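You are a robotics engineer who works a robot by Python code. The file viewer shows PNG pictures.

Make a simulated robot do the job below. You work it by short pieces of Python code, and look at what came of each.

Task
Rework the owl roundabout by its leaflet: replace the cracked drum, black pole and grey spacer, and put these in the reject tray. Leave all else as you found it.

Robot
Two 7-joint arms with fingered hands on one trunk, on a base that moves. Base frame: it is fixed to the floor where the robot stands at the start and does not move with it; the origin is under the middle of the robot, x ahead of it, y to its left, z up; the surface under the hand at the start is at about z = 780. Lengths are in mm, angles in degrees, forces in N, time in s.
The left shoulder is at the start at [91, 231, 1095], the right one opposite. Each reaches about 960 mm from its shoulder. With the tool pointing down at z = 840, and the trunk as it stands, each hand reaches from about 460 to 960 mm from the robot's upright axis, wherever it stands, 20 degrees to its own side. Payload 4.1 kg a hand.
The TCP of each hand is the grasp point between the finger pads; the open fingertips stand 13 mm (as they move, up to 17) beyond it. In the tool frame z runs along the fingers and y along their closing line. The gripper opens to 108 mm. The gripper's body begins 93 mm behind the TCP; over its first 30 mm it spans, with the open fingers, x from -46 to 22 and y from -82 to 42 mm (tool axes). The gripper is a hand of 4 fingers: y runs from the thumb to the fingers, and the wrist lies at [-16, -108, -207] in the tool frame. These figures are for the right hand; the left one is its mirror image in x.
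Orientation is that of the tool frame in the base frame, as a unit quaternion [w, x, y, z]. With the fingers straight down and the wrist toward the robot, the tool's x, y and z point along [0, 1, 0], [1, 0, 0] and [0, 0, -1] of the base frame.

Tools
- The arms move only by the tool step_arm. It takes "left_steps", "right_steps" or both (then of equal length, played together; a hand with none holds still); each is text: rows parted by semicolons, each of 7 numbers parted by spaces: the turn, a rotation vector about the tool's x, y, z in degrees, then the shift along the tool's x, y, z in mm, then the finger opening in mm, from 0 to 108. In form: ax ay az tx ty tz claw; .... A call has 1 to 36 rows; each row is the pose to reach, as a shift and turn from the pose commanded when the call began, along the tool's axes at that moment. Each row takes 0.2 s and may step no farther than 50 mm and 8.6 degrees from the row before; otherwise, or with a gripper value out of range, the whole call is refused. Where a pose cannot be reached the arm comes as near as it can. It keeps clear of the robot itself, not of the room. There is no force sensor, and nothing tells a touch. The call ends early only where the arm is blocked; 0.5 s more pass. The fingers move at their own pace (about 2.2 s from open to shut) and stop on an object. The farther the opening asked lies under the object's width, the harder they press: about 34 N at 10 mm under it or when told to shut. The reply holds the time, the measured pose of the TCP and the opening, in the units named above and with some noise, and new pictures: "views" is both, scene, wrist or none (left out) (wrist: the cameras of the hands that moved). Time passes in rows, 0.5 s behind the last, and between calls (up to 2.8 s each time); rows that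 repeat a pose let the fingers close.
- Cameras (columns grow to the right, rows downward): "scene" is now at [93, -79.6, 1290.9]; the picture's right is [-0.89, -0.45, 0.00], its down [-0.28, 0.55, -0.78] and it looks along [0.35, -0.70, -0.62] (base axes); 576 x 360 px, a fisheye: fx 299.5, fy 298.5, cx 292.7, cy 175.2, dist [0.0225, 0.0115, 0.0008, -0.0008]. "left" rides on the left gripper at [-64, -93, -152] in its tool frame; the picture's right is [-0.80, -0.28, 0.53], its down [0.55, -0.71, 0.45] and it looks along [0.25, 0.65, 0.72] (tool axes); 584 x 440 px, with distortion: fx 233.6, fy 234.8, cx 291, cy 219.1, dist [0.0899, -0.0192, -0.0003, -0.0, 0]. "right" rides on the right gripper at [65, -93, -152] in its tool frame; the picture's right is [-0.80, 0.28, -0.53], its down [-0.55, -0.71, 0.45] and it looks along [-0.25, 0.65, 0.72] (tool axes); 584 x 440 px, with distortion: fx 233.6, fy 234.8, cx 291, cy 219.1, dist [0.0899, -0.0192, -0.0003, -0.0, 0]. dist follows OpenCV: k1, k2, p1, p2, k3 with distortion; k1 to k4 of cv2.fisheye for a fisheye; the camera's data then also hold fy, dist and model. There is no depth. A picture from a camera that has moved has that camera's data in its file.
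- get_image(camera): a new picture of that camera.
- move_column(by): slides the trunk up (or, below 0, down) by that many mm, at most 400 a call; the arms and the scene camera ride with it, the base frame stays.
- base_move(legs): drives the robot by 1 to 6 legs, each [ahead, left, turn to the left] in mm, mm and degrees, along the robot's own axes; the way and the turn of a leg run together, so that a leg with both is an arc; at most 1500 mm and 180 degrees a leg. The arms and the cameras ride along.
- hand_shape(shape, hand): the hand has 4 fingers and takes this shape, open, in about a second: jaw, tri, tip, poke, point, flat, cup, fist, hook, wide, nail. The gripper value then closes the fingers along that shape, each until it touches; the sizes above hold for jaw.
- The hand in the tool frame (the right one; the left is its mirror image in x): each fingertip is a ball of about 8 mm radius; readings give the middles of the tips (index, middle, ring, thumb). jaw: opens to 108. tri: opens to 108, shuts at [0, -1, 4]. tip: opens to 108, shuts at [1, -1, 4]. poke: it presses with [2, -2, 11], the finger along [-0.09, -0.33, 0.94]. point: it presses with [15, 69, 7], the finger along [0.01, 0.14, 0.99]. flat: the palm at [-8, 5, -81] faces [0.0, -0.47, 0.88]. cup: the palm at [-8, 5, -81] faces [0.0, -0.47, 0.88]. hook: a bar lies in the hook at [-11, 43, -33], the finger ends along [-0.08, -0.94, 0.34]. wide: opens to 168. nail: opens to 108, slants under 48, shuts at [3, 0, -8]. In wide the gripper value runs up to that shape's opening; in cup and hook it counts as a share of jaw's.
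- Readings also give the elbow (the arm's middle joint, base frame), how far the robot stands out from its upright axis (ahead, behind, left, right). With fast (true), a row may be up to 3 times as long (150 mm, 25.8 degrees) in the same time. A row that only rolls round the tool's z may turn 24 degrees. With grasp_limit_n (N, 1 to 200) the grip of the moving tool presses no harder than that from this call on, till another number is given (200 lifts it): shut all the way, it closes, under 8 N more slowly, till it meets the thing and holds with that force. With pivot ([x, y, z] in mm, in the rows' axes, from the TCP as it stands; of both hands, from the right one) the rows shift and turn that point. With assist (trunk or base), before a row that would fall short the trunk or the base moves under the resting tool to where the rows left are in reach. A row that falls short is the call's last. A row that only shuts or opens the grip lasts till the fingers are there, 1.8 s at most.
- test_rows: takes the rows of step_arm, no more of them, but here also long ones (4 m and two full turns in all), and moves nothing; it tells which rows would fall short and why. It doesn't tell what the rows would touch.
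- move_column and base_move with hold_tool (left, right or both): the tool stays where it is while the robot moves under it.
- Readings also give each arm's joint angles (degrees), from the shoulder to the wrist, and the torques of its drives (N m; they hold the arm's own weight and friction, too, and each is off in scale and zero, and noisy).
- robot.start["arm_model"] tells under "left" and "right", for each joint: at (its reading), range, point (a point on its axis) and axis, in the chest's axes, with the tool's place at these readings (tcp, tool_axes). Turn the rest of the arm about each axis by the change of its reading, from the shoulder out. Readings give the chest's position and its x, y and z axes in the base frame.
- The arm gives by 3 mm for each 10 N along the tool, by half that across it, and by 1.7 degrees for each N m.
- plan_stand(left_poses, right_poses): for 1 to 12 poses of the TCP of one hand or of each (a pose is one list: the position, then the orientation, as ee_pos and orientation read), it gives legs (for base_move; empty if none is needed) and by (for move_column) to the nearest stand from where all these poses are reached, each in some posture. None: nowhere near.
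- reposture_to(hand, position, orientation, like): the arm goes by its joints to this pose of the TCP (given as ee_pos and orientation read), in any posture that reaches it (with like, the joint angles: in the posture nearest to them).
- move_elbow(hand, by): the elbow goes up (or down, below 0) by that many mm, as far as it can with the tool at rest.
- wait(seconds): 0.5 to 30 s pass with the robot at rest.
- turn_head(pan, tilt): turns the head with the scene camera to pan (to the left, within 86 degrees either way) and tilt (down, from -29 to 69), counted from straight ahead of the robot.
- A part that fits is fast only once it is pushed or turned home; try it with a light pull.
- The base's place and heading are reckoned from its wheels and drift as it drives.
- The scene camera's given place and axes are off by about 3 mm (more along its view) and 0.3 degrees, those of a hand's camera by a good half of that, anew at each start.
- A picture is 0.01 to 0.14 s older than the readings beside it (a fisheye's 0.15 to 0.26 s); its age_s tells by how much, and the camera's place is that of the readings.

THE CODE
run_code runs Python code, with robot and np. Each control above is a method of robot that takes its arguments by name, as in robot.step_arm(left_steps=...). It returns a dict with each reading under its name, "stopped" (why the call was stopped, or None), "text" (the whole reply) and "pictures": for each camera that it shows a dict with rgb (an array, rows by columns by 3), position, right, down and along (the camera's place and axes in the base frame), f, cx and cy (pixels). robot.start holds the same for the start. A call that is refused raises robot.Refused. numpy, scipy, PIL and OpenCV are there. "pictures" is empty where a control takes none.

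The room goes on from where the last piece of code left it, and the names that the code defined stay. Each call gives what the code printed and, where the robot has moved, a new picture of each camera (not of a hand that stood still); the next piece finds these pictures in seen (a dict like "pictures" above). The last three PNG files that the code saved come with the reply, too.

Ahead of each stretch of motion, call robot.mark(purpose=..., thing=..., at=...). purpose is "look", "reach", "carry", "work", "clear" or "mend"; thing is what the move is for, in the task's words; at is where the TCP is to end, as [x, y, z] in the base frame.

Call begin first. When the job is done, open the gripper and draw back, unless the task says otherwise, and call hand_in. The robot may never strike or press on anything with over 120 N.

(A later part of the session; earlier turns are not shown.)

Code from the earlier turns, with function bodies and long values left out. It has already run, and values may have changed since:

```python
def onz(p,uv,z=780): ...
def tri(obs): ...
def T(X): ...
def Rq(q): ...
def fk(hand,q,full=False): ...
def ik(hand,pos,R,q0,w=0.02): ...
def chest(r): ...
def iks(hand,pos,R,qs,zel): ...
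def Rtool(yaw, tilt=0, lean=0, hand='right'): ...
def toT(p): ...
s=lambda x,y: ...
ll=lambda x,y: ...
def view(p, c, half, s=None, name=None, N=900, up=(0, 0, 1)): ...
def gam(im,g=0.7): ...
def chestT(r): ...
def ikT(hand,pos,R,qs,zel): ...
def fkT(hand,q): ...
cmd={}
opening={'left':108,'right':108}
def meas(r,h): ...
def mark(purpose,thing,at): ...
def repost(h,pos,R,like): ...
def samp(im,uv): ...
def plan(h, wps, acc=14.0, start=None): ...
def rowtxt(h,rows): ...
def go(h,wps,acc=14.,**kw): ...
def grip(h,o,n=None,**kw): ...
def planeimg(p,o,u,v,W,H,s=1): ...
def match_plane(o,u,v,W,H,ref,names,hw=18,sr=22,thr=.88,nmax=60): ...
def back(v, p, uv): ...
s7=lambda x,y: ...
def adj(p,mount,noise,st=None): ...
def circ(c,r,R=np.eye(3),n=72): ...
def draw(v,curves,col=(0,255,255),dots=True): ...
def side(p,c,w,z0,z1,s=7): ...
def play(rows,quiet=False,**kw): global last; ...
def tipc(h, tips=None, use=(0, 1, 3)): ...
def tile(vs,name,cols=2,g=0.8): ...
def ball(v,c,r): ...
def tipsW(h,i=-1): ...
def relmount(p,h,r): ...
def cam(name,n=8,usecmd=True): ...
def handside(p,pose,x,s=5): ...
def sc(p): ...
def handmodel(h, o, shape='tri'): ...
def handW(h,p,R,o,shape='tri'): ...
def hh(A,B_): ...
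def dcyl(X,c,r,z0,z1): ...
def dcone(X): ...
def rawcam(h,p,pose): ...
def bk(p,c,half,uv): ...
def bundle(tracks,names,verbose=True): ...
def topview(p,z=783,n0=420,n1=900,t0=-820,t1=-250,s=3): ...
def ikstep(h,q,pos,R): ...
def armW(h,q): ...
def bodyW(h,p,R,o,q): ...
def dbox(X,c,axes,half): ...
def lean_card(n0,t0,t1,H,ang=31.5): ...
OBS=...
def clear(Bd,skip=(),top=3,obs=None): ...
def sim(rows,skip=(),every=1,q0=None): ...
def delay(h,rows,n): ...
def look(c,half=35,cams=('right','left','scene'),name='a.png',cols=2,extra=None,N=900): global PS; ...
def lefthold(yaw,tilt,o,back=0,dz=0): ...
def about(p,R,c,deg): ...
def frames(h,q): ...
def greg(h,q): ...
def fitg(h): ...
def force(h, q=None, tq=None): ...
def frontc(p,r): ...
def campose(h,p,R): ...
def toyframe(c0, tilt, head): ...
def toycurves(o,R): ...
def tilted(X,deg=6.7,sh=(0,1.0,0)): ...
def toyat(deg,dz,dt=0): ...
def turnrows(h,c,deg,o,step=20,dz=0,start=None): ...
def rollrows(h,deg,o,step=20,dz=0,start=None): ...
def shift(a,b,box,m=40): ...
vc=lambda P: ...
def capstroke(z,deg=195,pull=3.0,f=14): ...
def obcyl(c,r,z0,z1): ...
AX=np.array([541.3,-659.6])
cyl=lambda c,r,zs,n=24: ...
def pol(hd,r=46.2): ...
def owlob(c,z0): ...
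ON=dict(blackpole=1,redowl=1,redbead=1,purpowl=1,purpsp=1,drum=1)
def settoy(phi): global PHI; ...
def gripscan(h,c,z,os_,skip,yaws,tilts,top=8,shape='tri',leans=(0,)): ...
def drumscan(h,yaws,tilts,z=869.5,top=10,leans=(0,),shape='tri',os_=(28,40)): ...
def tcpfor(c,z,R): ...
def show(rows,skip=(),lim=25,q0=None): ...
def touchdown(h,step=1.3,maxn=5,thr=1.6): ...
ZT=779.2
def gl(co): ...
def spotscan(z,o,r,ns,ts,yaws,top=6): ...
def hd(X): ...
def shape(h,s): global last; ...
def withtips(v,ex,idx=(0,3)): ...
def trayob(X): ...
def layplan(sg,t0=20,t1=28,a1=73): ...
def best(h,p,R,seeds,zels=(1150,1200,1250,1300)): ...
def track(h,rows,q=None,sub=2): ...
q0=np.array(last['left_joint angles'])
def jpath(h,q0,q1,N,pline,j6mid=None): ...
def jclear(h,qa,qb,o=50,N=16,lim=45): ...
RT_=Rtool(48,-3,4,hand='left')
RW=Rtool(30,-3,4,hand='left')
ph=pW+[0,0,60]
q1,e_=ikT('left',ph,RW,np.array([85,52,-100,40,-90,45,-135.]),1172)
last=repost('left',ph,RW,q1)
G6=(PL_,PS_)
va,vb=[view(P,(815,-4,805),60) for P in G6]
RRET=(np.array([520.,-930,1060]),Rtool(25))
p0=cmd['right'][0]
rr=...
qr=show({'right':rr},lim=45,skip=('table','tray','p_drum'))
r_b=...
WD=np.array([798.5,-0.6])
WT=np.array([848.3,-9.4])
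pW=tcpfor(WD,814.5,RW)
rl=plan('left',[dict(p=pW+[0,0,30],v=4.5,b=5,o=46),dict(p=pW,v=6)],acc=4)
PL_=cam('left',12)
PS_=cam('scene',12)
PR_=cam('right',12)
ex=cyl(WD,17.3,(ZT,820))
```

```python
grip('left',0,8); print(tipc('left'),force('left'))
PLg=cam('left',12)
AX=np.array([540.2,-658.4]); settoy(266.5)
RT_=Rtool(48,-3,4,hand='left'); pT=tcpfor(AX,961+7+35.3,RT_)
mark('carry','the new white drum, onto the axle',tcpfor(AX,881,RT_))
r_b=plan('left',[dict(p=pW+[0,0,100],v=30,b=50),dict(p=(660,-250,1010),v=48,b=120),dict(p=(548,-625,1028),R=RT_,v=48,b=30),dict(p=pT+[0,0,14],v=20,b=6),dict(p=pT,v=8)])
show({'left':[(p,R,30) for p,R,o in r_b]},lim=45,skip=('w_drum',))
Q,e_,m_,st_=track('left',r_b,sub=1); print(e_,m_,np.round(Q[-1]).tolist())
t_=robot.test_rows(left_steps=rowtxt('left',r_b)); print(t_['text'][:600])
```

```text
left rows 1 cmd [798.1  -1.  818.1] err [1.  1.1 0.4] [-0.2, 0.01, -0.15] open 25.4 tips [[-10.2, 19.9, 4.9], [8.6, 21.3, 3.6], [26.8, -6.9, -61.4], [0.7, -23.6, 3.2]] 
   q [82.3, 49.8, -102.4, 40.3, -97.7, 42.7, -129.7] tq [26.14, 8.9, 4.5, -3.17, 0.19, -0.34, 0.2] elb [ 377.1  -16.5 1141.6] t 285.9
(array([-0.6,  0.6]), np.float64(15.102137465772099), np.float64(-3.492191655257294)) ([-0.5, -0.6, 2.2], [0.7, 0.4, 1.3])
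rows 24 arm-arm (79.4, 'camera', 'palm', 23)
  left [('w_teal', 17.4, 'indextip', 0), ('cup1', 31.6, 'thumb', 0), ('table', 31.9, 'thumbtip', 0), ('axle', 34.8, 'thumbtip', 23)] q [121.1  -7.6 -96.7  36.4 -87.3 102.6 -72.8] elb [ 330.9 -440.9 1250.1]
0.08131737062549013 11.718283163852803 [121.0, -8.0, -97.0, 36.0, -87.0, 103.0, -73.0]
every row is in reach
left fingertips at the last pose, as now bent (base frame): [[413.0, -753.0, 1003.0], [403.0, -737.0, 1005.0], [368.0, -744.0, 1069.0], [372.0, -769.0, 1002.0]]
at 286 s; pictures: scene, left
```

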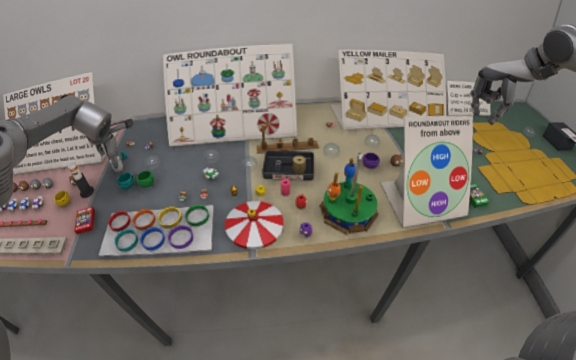

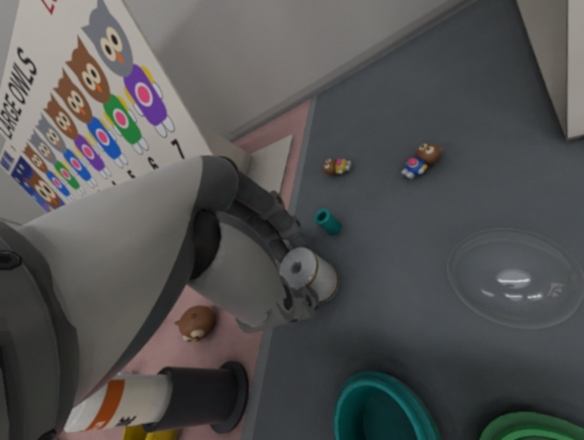

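```python
play({'left':r_b}); print(tipc('left'),force('left'))
OBS.pop('w_drum')
PL_=cam('left',16); PS_=cam('scene',16); PR_=cam('right',16)
cD=(cmd['left'][0]+cmd['left'][1]@np.array([0,0.3,3.6]))
ex=cyl(cD,17.3,(cD[2]-35.3,cD[2]+5))+cyl(AX,4,(961,),8)
V=[view(P,(*AX,972),45,N=900) for P in (PL_,PS_,PR_)]
tile([draw(v,ex) for v in V],'a.png',2)
```

```text
left rows 24 cmd [ 540.  -658.9 1006.9] err [-0.2 -2.1  0. ] [0.21, -0.11, 0.05] open 24.6 tips [[-10.8, 18.7, 4.5], [10.6, 20.6, 4.1], [26.8, -3.9, -71.0], [0.2, -21.4, 3.0]] 
   q [115.8, -7.1, -83.0, 37.6, -102.9, 108.1, -72.5] tq [19.69, 12.3, 3.62, -3.43, -0.03, 0.36, 0.18] elb [ 339.  -432.9 1234.3] t 291.7
(array([-0.8,  1.7]), np.float64(13.97006037945344), np.float64(-3.436318216778993)) ([-0.3, -0.7, 2.8], [0.5, 0.5, 1.4])
at 292 s; pictures: scene, left, a.png
```

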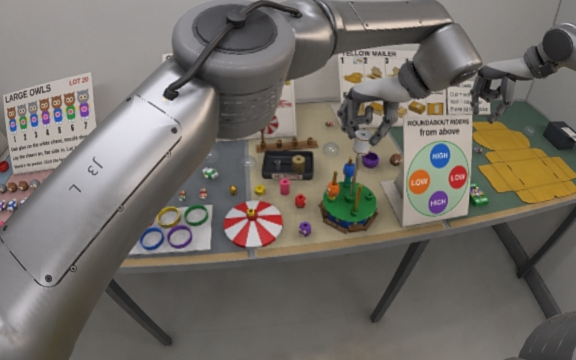

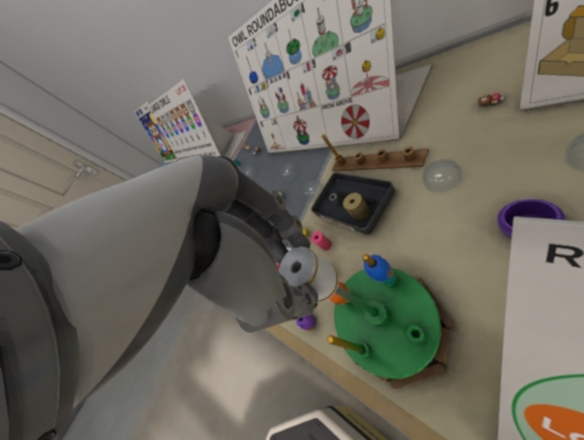

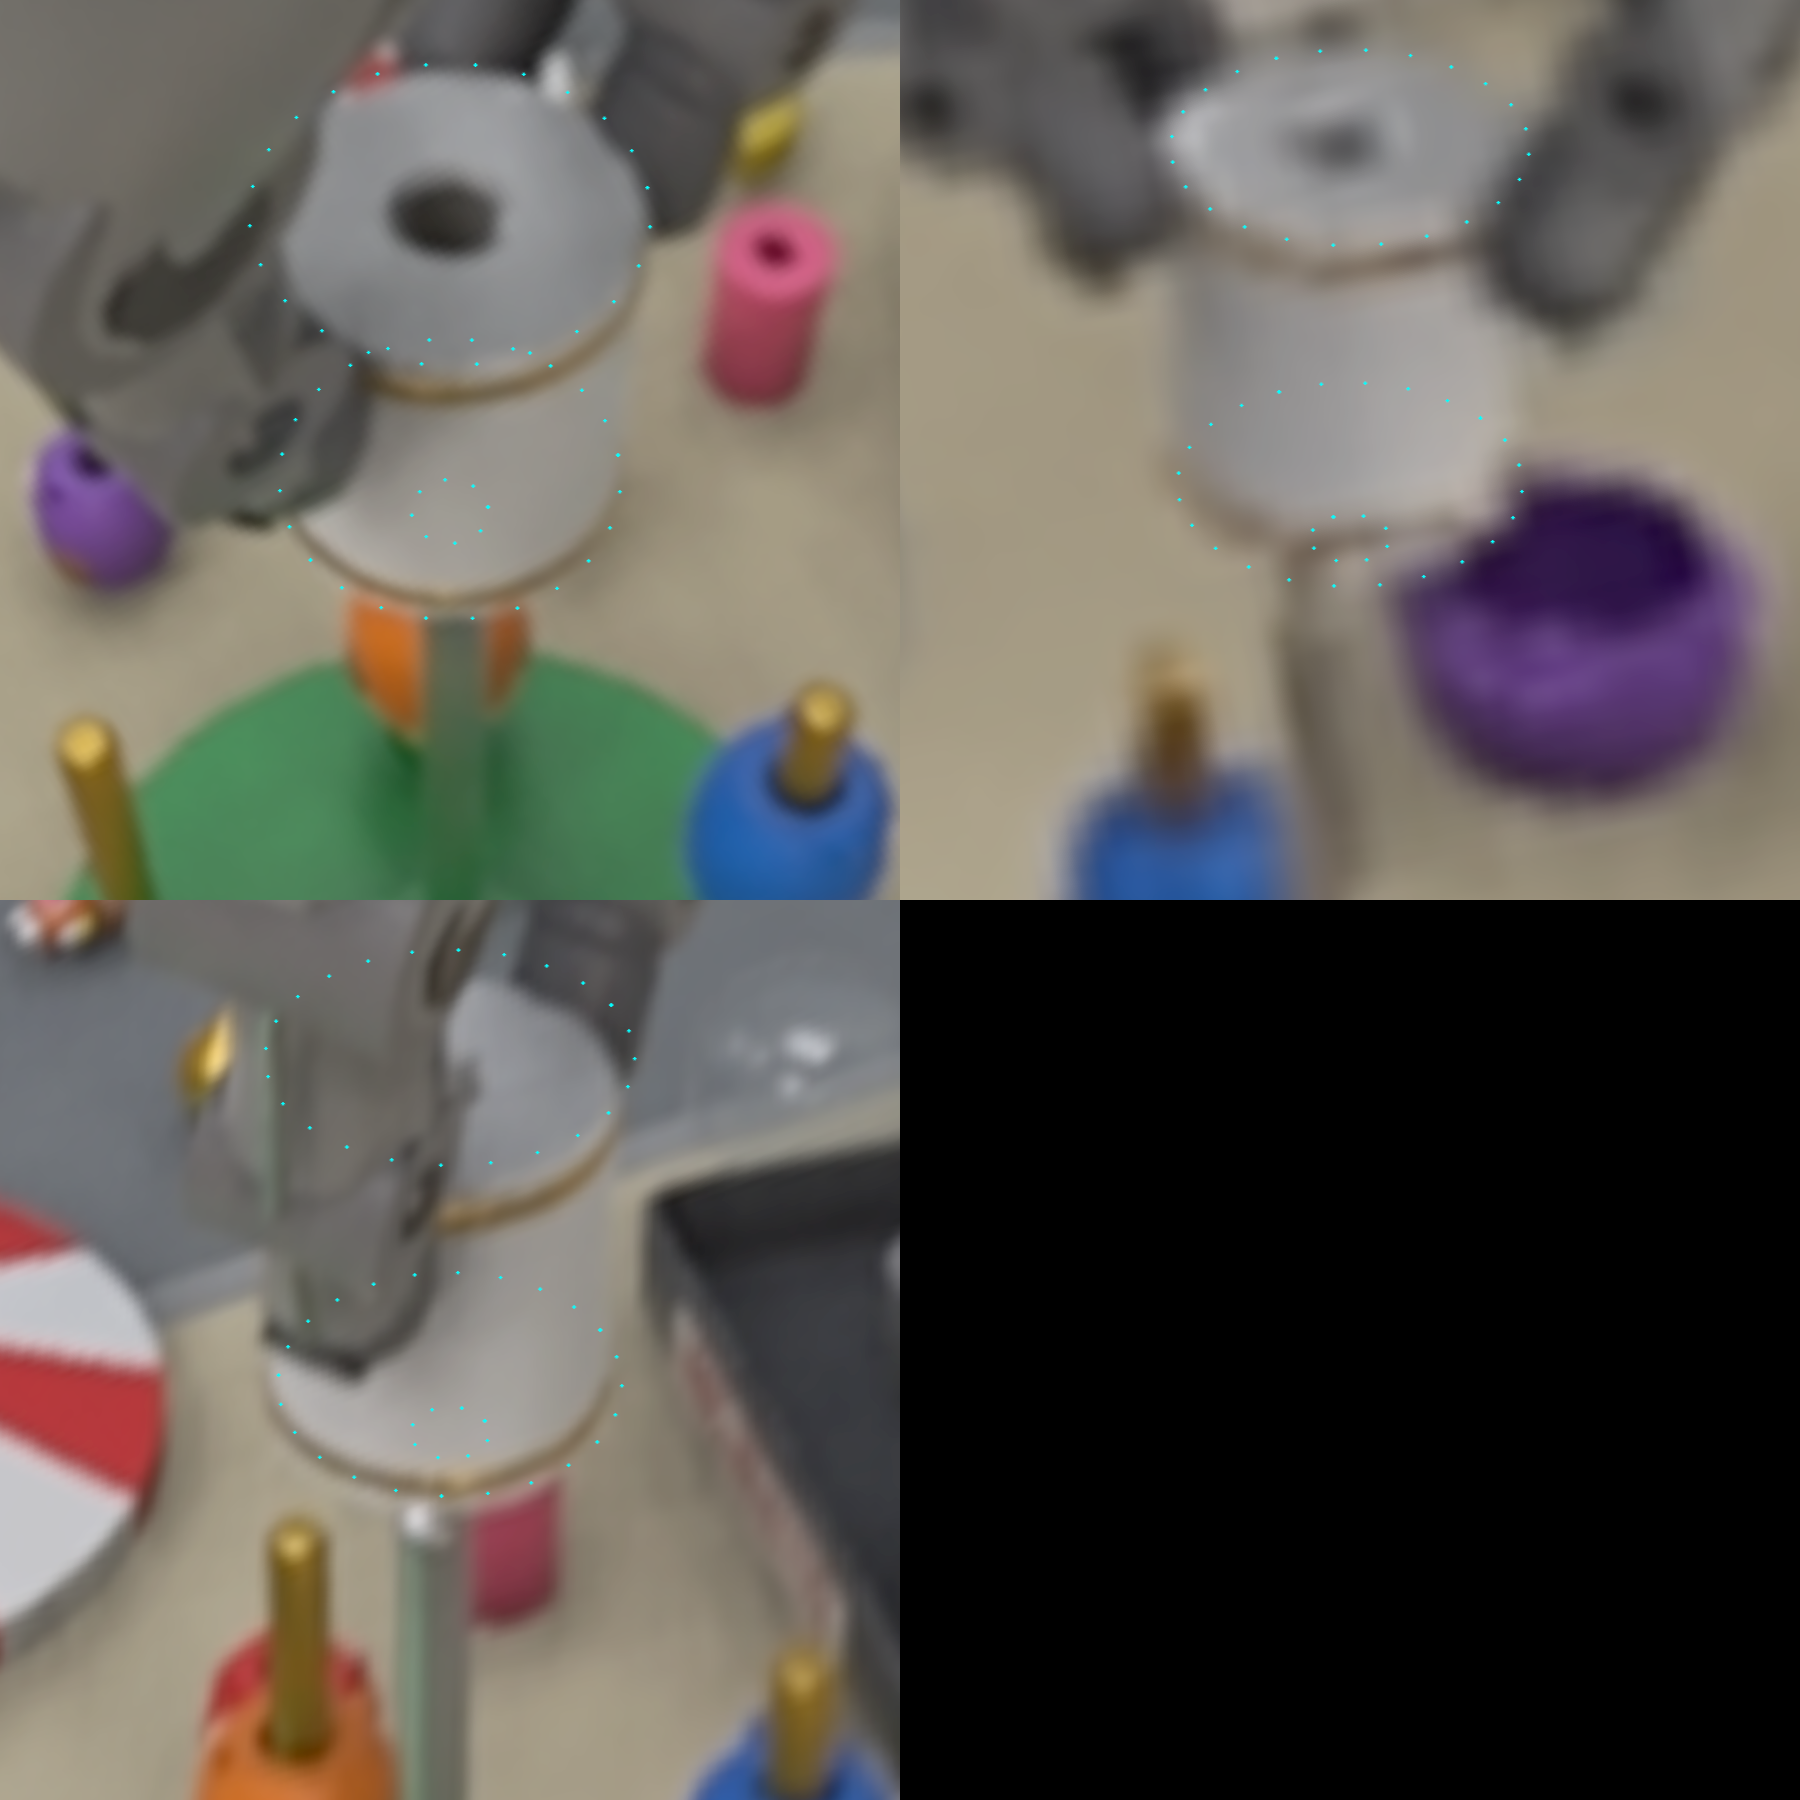

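```python
def stretch(v,lo=2,hi=98):
    im=v['rgb'].astype(np.float32); a,b=np.percentile(im,[lo,hi]); w=dict(v); w['rgb']=np.clip((im-a)/(b-a)*255,0,255).astype(np.uint8); return w
ex=cyl(AX,13,(835,))+sum([cyl(pol(266.5+a_),3.3,(908,),8)+cyl(pol(266.5+a_),8,(829,),12) for a_ in (90,180,270)],[])+cyl(pol(266.5),8,(829,),12)
V=[draw(view(PL_,(*AX,880),75),ex),draw(stretch(view(PS_,(*AX,960),30)),cyl(AX,4,(961,940),8)),draw(view(PS_,(*AX,900),90),ex),draw(view(PR_,(*AX,880),75),ex)]
tile(V,'a.png',2,g=1)
```

```text
at 292 s; pictures: a.png
```

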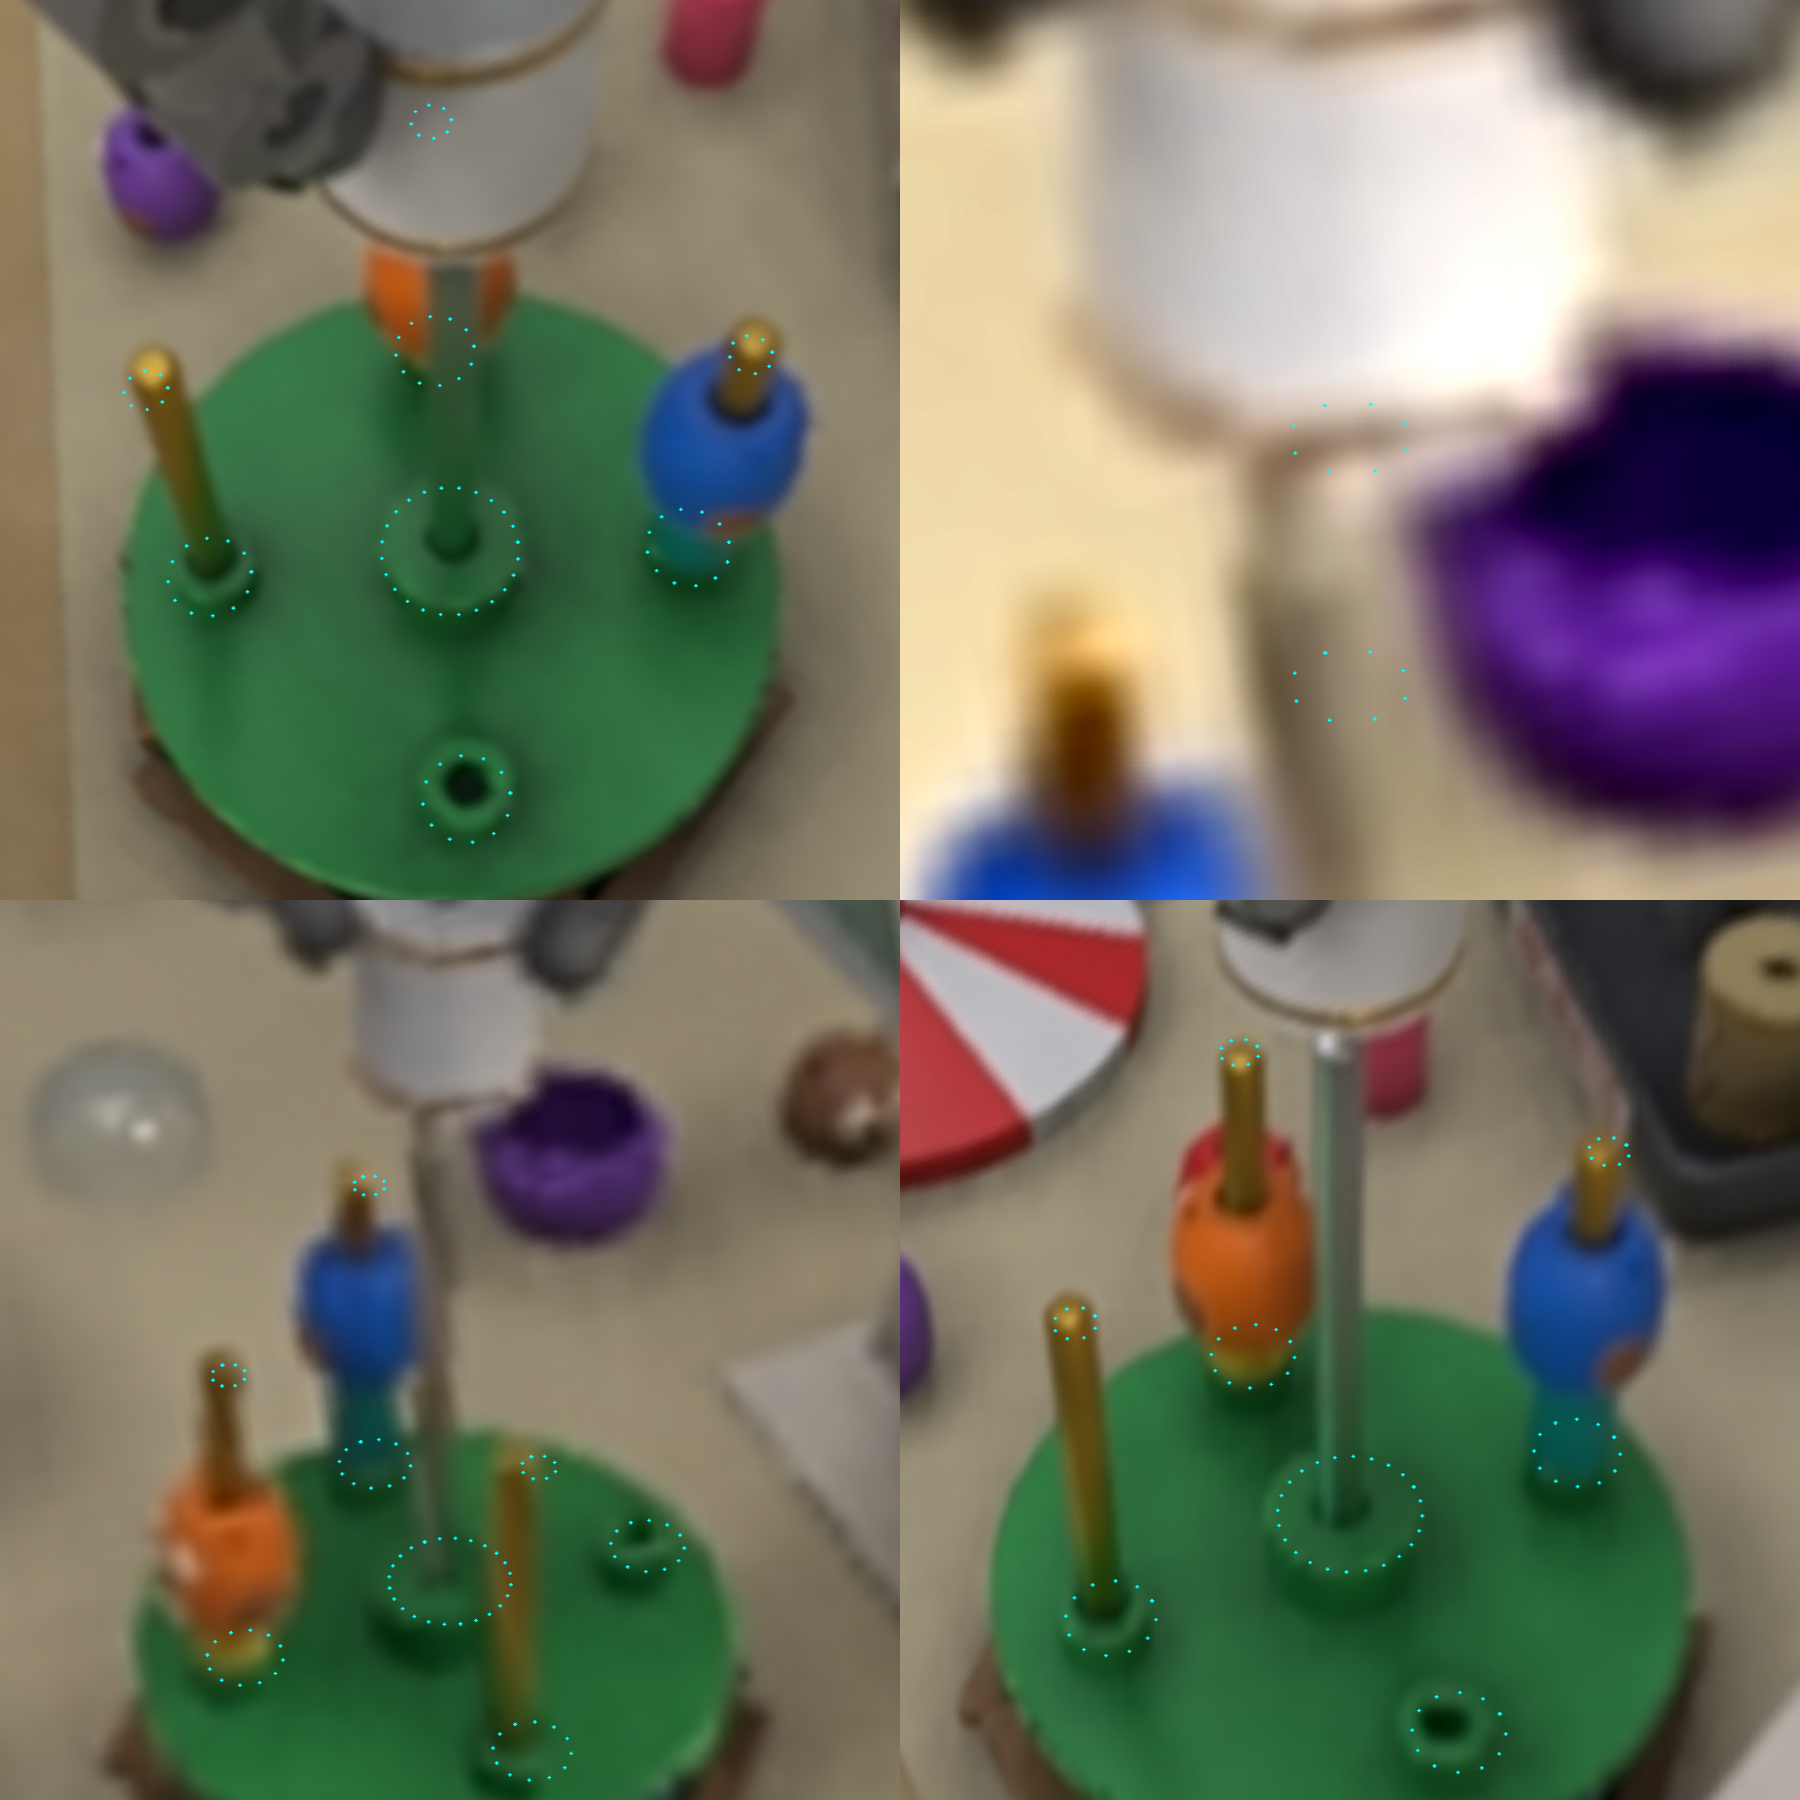

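```python
f0=force('left')
pT2=pT+[0.3,2.0,0]
go('left',[dict(p=pT2+[0,0,-3],v=3,b=1),dict(p=pT2+[0,0,-18],v=5)],acc=4); print(f0,tipc('left'),force('left'))
PL_=cam('left',12); PS_=cam('scene',12); PR_=cam('right',12)
tile([view(P,(*AX,960),50,N=600) for P in (PL_,PS_,PR_)],'a.png',3)
```

```text
left rows 6 cmd [ 540.3 -656.9  988.9] err [ 1.8 -0.9 -0.9] [0.13, 0.02, 0.16] open 25.1 tips [[-10.8, 18.7, 4.5], [9.2, 20.8, 4.6], [26.8, -3.9, -71.0], [0.2, -21.4, 3.0]] 
   q [115.3, -7.0, -86.6, 38.8, -99.9, 106.0, -70.8] tq [20.46, 13.06, 3.53, -3.39, -0.07, 0.58, 0.23] elb [ 344.1 -431.1 1230.5] t 294.2
([-0.3, -0.7, 2.8], [0.5, 0.5, 1.4]) (array([-0.6,  1.5]), np.float64(13.863770434166572), np.float64(-3.622130425264095)) ([0.0, -1.1, 1.2], [0.5, 0.5, 1.4])
at 294 s; pictures: scene, left, a.png
```

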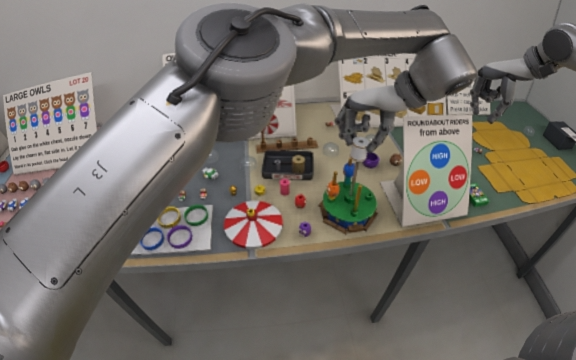

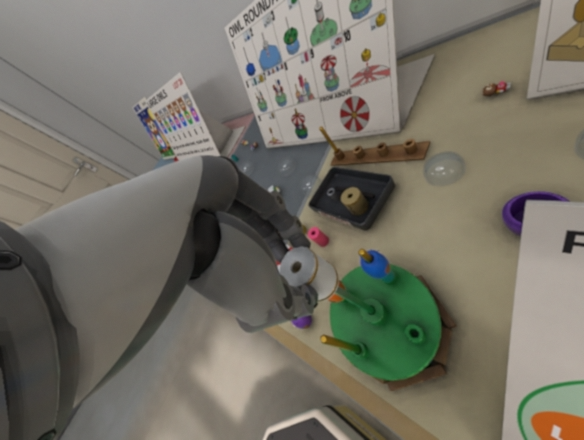

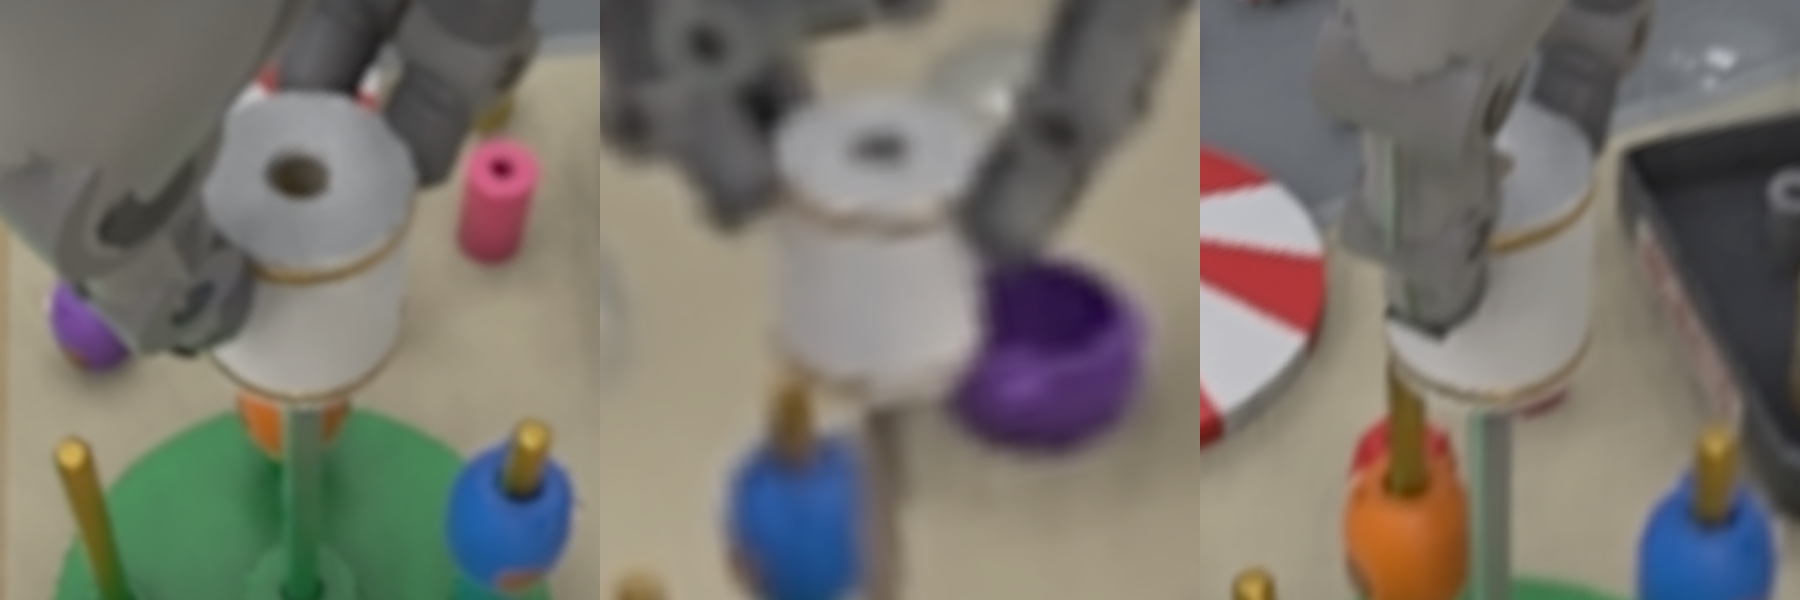

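```python
go('left',[dict(p=(540.0,-657.0,886),v=18)],acc=5); print(tipc('left'),force('left'))
PL_=cam('left',12); PS_=cam('scene',12); PR_=cam('right',12)
tile([view(P,(*AX,885),80,N=900) for P in (PL_,PS_,PR_)],'a.png',2)
for z in (886,882,878,874): print(z,[clear(handW('left',(540,-657,z),RT_,o),('t_hub',),3) for o in (28,38)])
```

```text
left rows 10 cmd [ 540. -657.  886.] err [-0.2 -0.7  0.7] [0.24, -0.01, 0.15] open 24.2 tips [[-10.8, 18.7, 4.5], [9.2, 20.8, 4.6], [26.8, -3.9, -71.0], [0.2, -21.4, 3.0]] 
   q [107.1, -11.2, -91.3, 38.5, -102.6, 100.5, -65.7] tq [20.29, 9.17, 3.43, -2.61, 0.13, 0.51, 0.18] elb [ 348.7 -438.5 1170.6] t 296.5
(array([-0.6,  1.5]), np.float64(13.863770434166572), np.float64(-3.622130425264095)) ([0.5, -0.6, 3.0], [0.5, 0.6, 1.5])
886 [[(6.4, 't_owl_blue', 'indextip'), (6.4, 't_pole_orange', 'middle'), (7.1, 't_owl_orange', 'middletip')], [(5.5, 't_owl_orange', 'middletip'), (5.7, 't_pole_orange', 'middle'), (5.9, 't_owl_blue', 'indextip')]]
882 [[(4.9, 't_owl_orange', 'middletip'), (5.5, 'axle', 'palm'), (5.6, 't_owl_blue', 'indextip')], [(2.9, 't_owl_orange', 'middletip'), (5.4, 't_owl_blue', 'indextip'), (5.5, 'axle', 'palm')]]
878 [[(1.8, 'axle', 'palm'), (3.9, 't_owl_orange', 'middletip'), (4.9, 't_owl_blue', 'index')], [(1.4, 't_owl_orange', 'middletip'), (1.8, 'axle', 'palm'), (5.3, 't_owl_blue', 'indextip')]]
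874 [[(-1.8, 'axle', 'palm'), (1.9, 't_owl_orange', 'middletip'), (3.2, 't_owl_blue', 'index')], [(-1.8, 'axle', 'palm'), (0.2, 't_owl_orange', 'middletip'), (4.1, 't_owl_blue', 'index')]]
at 296 s; pictures: scene, left, a.png
```

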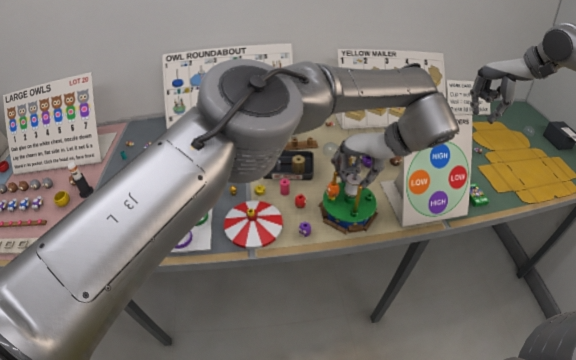

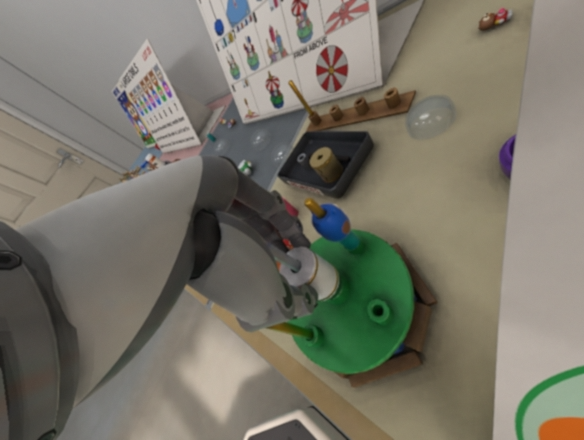

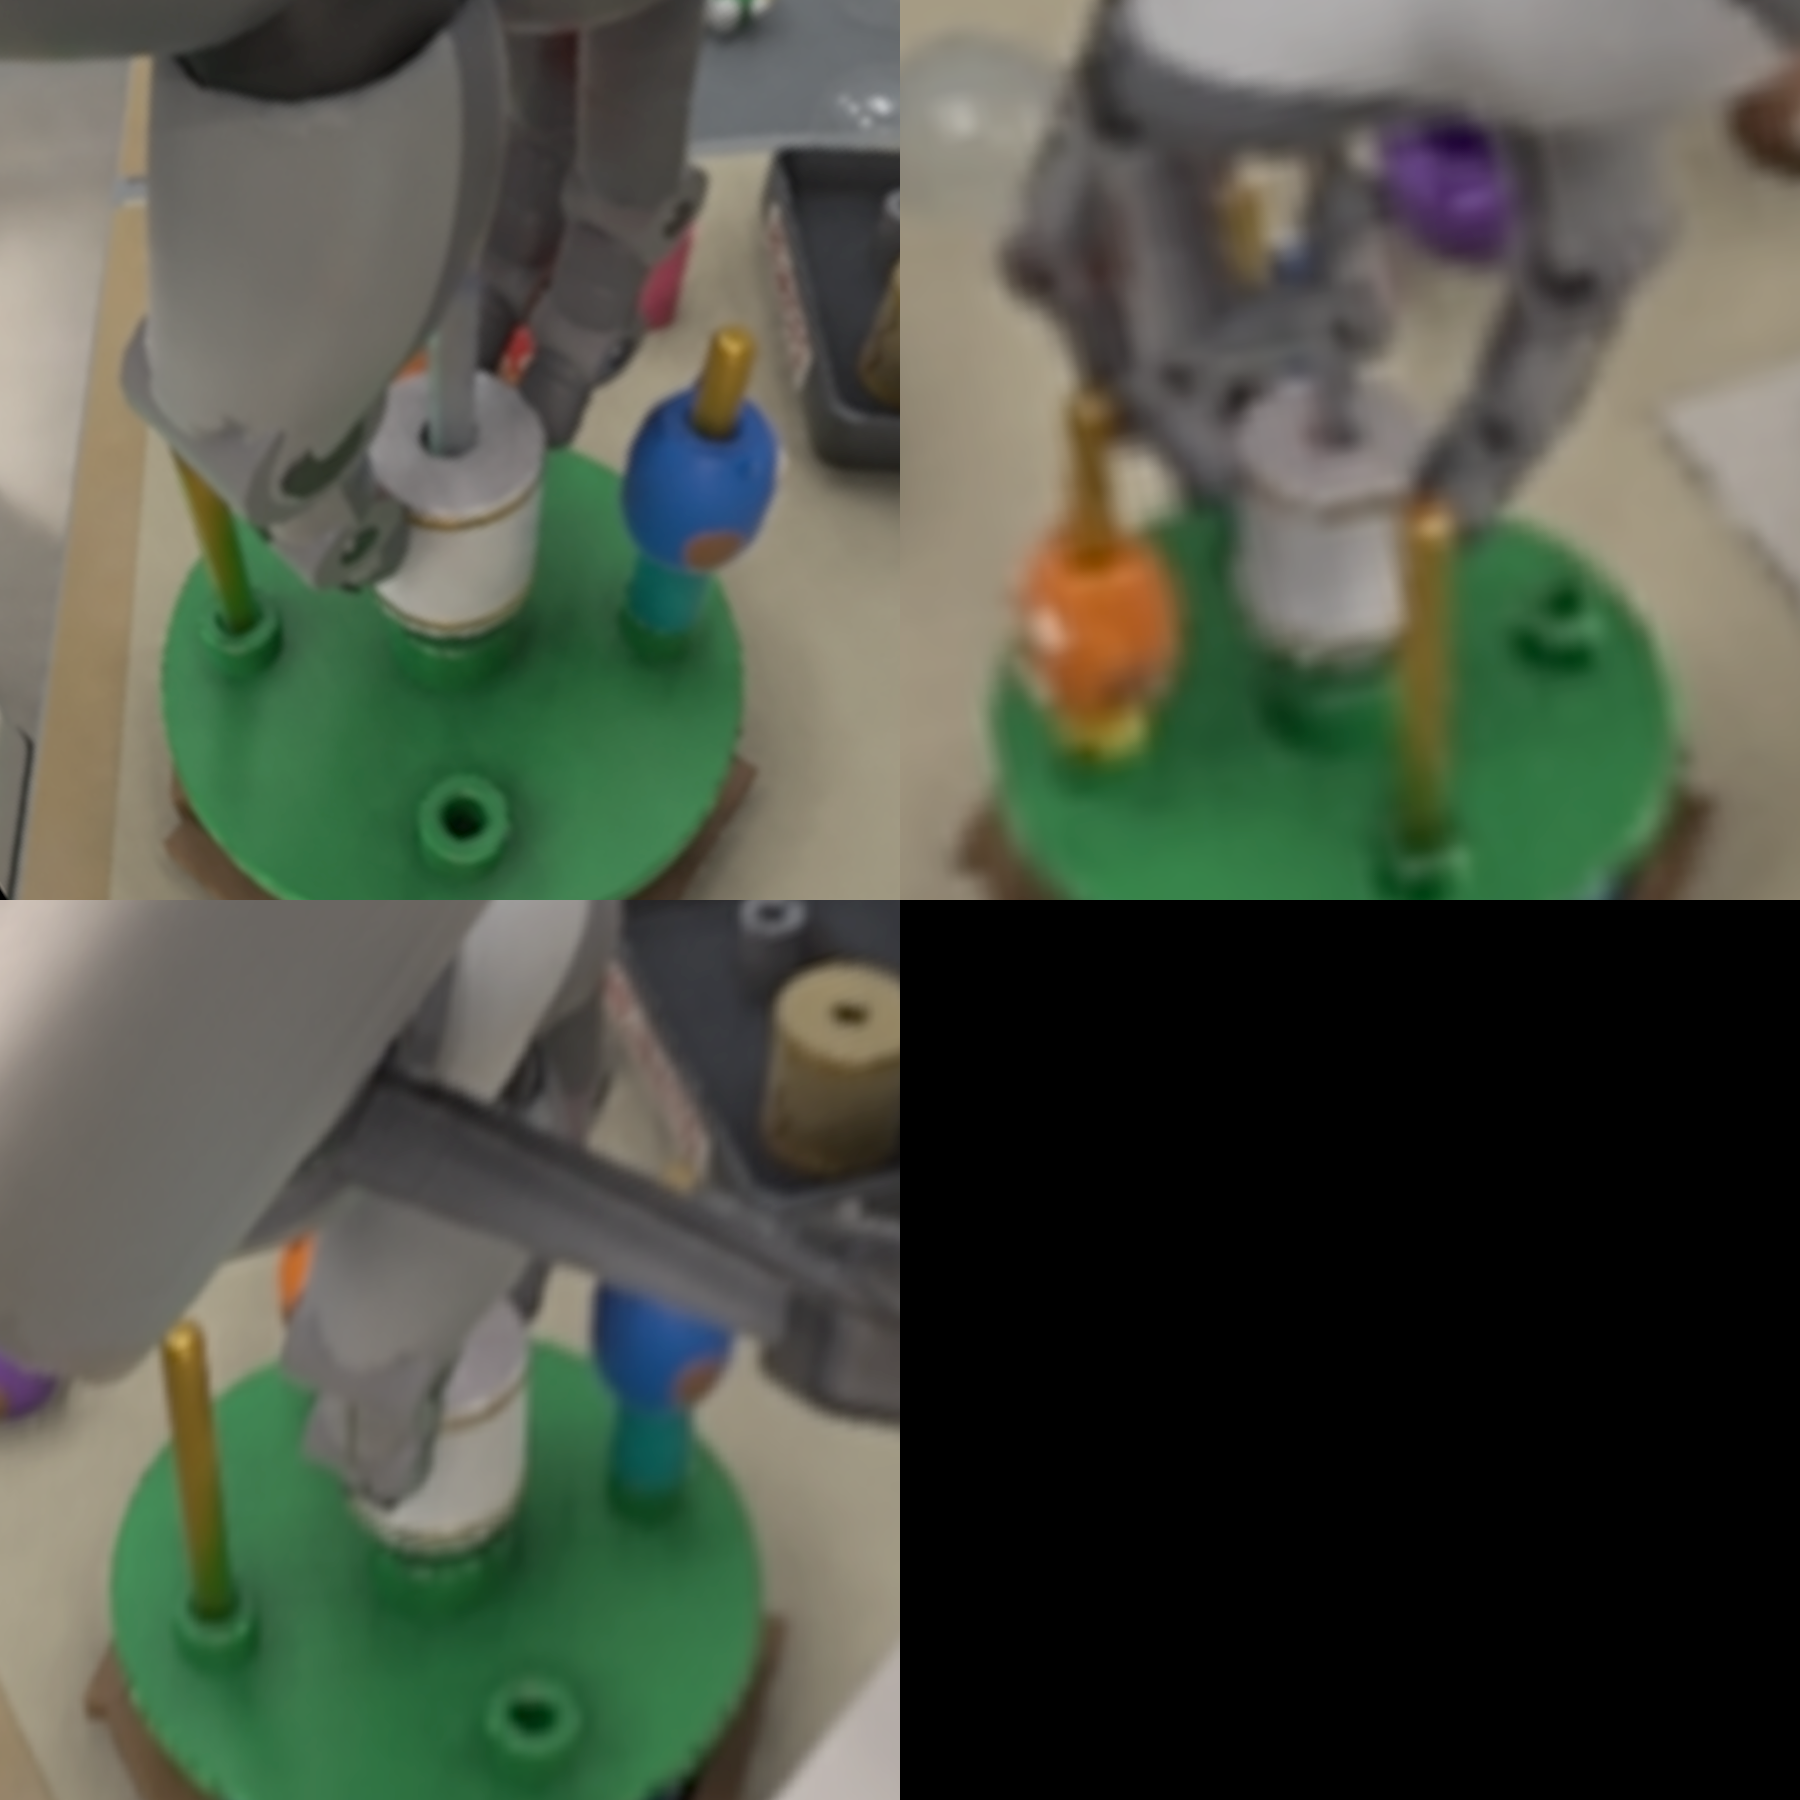

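```python
go('left',[dict(p=(540.0,-657.0,881),v=4)],acc=4); print(force('left'))
mark('clear','the new white drum',(540,-657,990))
grip('left',36); print(force('left'))
ON['drum']=1; settoy(266.5)
look((*AX,870),70,cams=('left','scene','right'),cols=3,N=600)
cP=pol(176.5)
for tl,ln in ((12,4),(20,4),(20,12),(28,8)):
  for yawp in (25,40):
    RS=Rtool(yawp,tl,ln,hand='left'); pS=tcpfor(WT,800,RS)
    r_a=plan('left',[dict(p=(540,-657,1010),v=30,b=25),dict(p=(680,-250,1010),v=48,b=120,o=28),dict(p=pS+[0,0,90],R=RS,v=48,b=50),dict(p=pS,v=20)])
    RI=Rtool(68,tl,ln,hand='left'); pI=tcpfor(cP,849,RI)
    r_b=plan('left',[dict(p=pS+[0,0,100],v=35,b=50),dict(p=(620,-250,1000),v=48,b=120),dict(p=pI+[0,30,120],R=RI,v=48,b=30),dict(p=pI+[0,0,95],v=20,b=5),dict(p=pI,v=20)],start=(pS,RS))
    Q,e_,m_,st_=track('left',r_a+r_b,sub=1); print(tl,ln,yawp,round(e_,1),round(m_),np.round(Q[len(r_a)]).tolist(),np.round(Q[-1]).tolist())
    print('    ',clear(bodyW('left',pS,RS,28,Q[len(r_a)]),('w_teal','table'),2),clear(bodyW('left',pI,RI,28,Q[-1]),('t_sock_purple','t_pole_purple'),3))
```

```text
left rows 3 cmd [ 540. -657.  881.] err [-0.5 -0.7  0.3] [0.24, -0.0, 0.05] open 24.2 tips [[-10.8, 18.7, 4.5], [9.2, 20.8, 4.6], [26.8, -3.9, -71.0], [0.2, -21.4, 3.0]] 
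   q [106.6, -11.4, -91.5, 38.2, -102.8, 100.1, -65.6] tq [20.51, 10.98, 3.61, -2.87, -0.21, 0.52, 0.16] elb [ 345.5 -436.8 1166.7] t 297.4
([-0.8, -1.4, 2.6], [0.5, 0.6, 1.5])
left rows 1 cmd [ 540. -657.  881.] err [-0.1 -0.5  0.4] [0.24, -0.01, 0.15] open 33.3 tips [[-9.7, 26.2, 4.9], [8.3, 25.0, 4.6], [28.0, -5.6, -62.0], [2.9, -27.1, 4.1]] 
   q [106.6, -11.5, -91.6, 38.2, -102.8, 100.1, -65.6] tq [20.61, 10.32, 3.15, -3.25, -0.14, 0.49, 0.17] elb [ 345.5 -436.8 1166.7] t 298.9
([-0.6, -1.1, 2.7], [0.5, 0.6, 1.5])
12 4 25 0.2 2 [71.0, 41.0, -74.0, 16.0, -84.0, 36.0, -165.0] [103.0, -12.0, -89.0, 49.0, -106.0, 106.0, -30.0]
     [(35.4, 'owlcard', 'ring'), (50.8, 'glue', 'palm')] [(11.0, 't_drum', 'indextip'), (14.2, 't_owl_orange', 'index'), (18.2, 't_deck', 'thumbtip')]
12 4 40 0.2 3 [74.0, 41.0, -82.0, 21.0, -99.0, 40.0, -132.0] [104.0, -12.0, -90.0, 49.0, -104.0, 105.0, -30.0]
     [(37.4, 'owlcard', 'middle'), (58.1, 'cup1', 'thumb')] [(11.0, 't_drum', 'indextip'), (14.2, 't_owl_orange', 'index'), (18.2, 't_deck', 'thumbtip')]
20 4 25 0.2 1 [67.0, 43.0, -69.0, 18.0, -76.0, 34.0, -170.0] [101.0, -10.0, -86.0, 57.0, -113.0, 107.0, -21.0]
     [(29.8, 'glue', 'j6'), (30.3, 'owlcard', 'ring')] [(11.5, 't_drum', 'indextip'), (15.9, 't_owl_orange', 'index'), (18.1, 't_deck', 'thumbtip')]
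20 4 40 0.2 3 [72.0, 46.0, -81.0, 27.0, -96.0, 34.0, -128.0] [102.0, -10.0, -88.0, 57.0, -111.0, 106.0, -20.0]
     [(33.8, 'owlcard', 'middle'), (47.6, 'glue', 'palm')] [(11.5, 't_drum', 'indextip'), (15.9, 't_owl_orange', 'index'), (18.1, 't_deck', 'thumbtip')]
20 12 25 2.2 0 [68.0, 50.0, -79.0, 33.0, -89.0, 23.0, -146.0] [105.0, -16.0, -93.0, 48.0, -109.0, 109.0, -23.0]
     [(28.7, 'glue', 'wrist'), (36.0, 'owlcard', 'ring')] [(12.5, 't_drum', 'indextip'), (15.2, 't_deck', 'thumbtip'), (19.1, 't_owl_orange', 'index')]
20 12 40 1.4 0 [75.0, 49.0, -89.0, 38.0, -116.0, 31.0, -101.0] [105.0, -16.0, -93.0, 48.0, -109.0, 109.0, -23.0]
     [(38.7, 'owlcard', 'middle'), (46.3, 'cup1', 'thumb')] [(12.5, 't_drum', 'indextip'), (15.2, 't_deck', 'thumbtip'), (19.1, 't_owl_orange', 'index')]
28 8 25 1.6 0 [62.0, 47.0, -66.0, 26.0, -72.0, 26.0, -167.0] [102.0, -12.0, -89.0, 59.0, -117.0, 109.0, -13.0]
     [(5.9, 'glue', 'j6'), (28.7, 'owlcard', 'ring')] [(12.9, 't_drum', 'indextip'), (16.5, 't_deck', 'thumbtip'), (19.4, 't_owl_orange', 'index')]
28 8 40 1.1 0 [71.0, 50.0, -84.0, 37.0, -103.0, 25.0, -112.0] [102.0, -12.0, -89.0, 59.0, -117.0, 109.0, -13.0]
     [(32.6, 'glue', 'wrist'), (32.7, 'owlcard', 'middle')] [(12.9, 't_drum', 'indextip'), (16.5, 't_deck', 'thumbtip'), (19.4, 't_owl_orange', 'index')]
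at 299 s; pictures: scene, left, a.png
```

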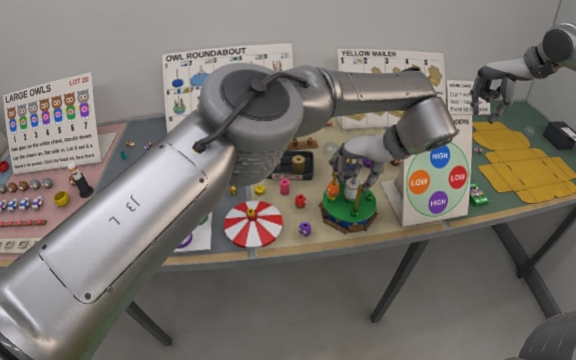

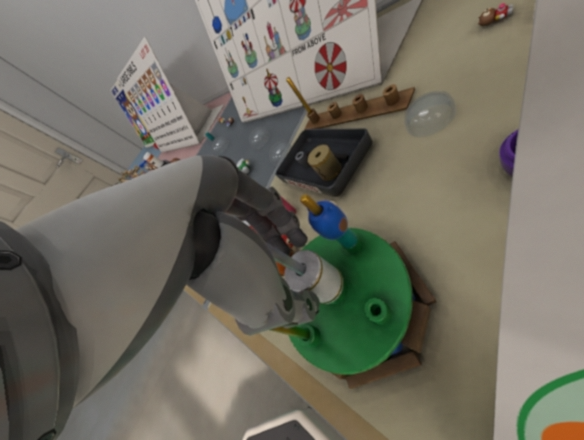

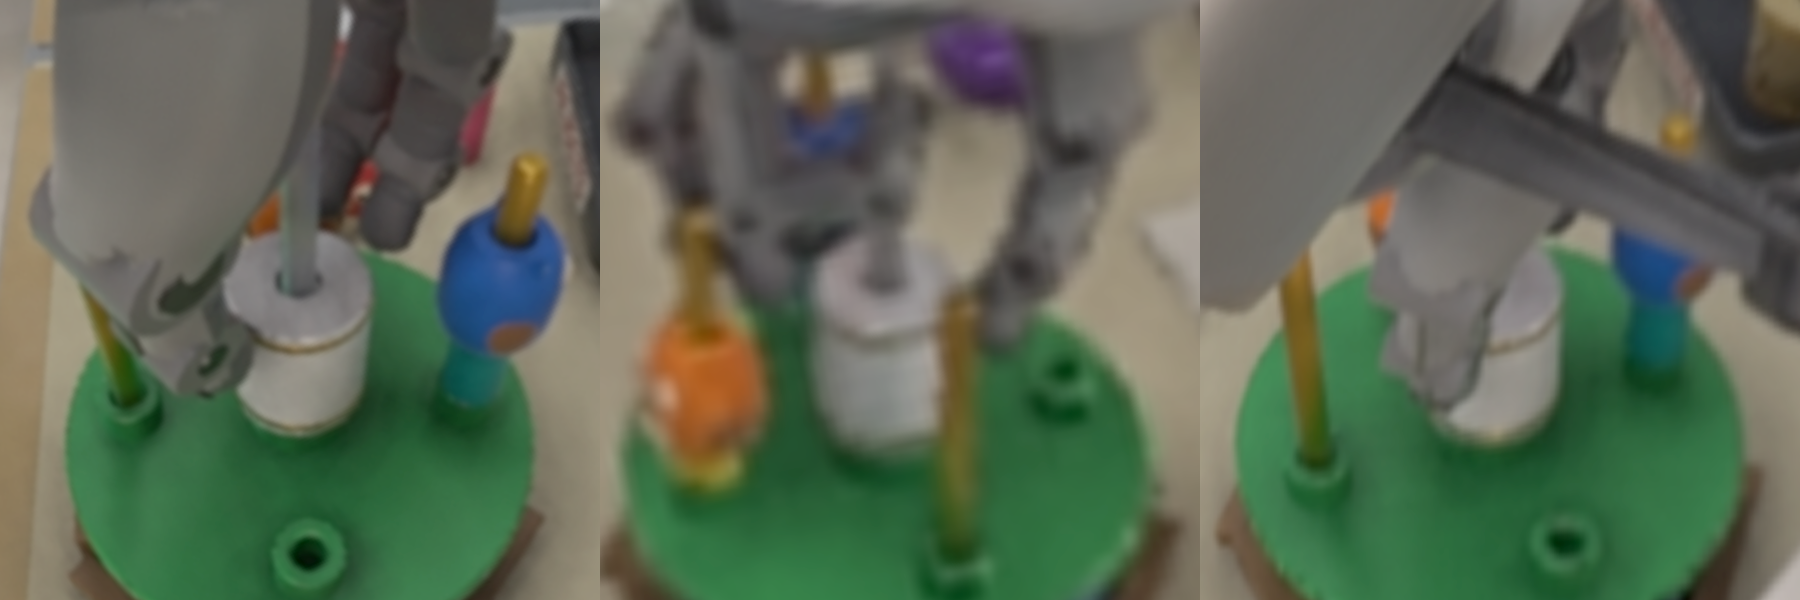

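```python
RS=Rtool(38,12,5,hand='left'); pS=tcpfor(WT,800.5,RS)
r_a=plan('left',[dict(p=(540,-657,1012),v=32,b=25),dict(p=(680,-250,1010),v=49,b=140,o=28),dict(p=pS+[0,0,85],R=RS,v=49,b=50),dict(p=pS,v=22)])
GP=np.array([820.3,-471.]); RQ=Rtool(0); pQ=np.array([*GP,864.])-RQ@[0.8,0,3.6]
r_r=plan('right',[dict(p=(640,-720,1070),R=Rtool(12),v=48,b=100,o=24),dict(p=pQ+[0,0,110],R=RQ,v=48,b=60),dict(p=pQ,v=22)])
print(len(r_a),len(r_r))
r_r=delay('right',r_r,len(r_a)-len(r_r)+1)
q_=show({'left':r_a,'right':r_r},skip=('table',),lim=30)
t_=robot.test_rows(left_steps=rowtxt('left',r_a+[r_a[-1]]),right_steps=rowtxt('right',r_r)); print(t_['text'][:300])
```

```text
27 19
rows 28 arm-arm (82.1, 'camera', 'palm', 4)
  left [('t_drum', 2.5, 'thumbtip', 0), ('w_teal', 5.6, 'thumbtip', 25), ('t_pole_orange', 5.7, 'middle', 0), ('t_owl_blue', 6.1, 'indextip', 0), ('t_owl_orange', 7.2, 'middletip', 0), ('axle', 10.9, 'palm', 0), ('t_pole_blue', 13.6, 'index', 0), ('t_pole_purple', 20.4, 'thumbtip', 0), ('t_sp_blue', 28.0, 'indextip', 0), ] q [  74.2   42.6  -82.7   22.8  -99.2   38.3 -132.3] elb [ 391.9  -48.3 1076.3]
  right [('rackpole', 7.1, 'thumbtip', 26)] q [  92.9   21.9 -102.    55.5   74.5  -47.8   66.7] elb [ 429.2 -669.7 1146.8]
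every row is in reach
left fingertips at the last pose, as now bent (base frame): [[855.0, -182.0, 803.0], [846.0, -167.0, 800.0], [800.0, -155.0, 858.0], [803.0, -196.0, 797.0]]
right fingertips at the last pose, as now bent (base frame): [[722.0, -635.0, 864.0], [699.0, -640.0, 919.0], [691.0, -65
at 299 s; pictures: scene
```

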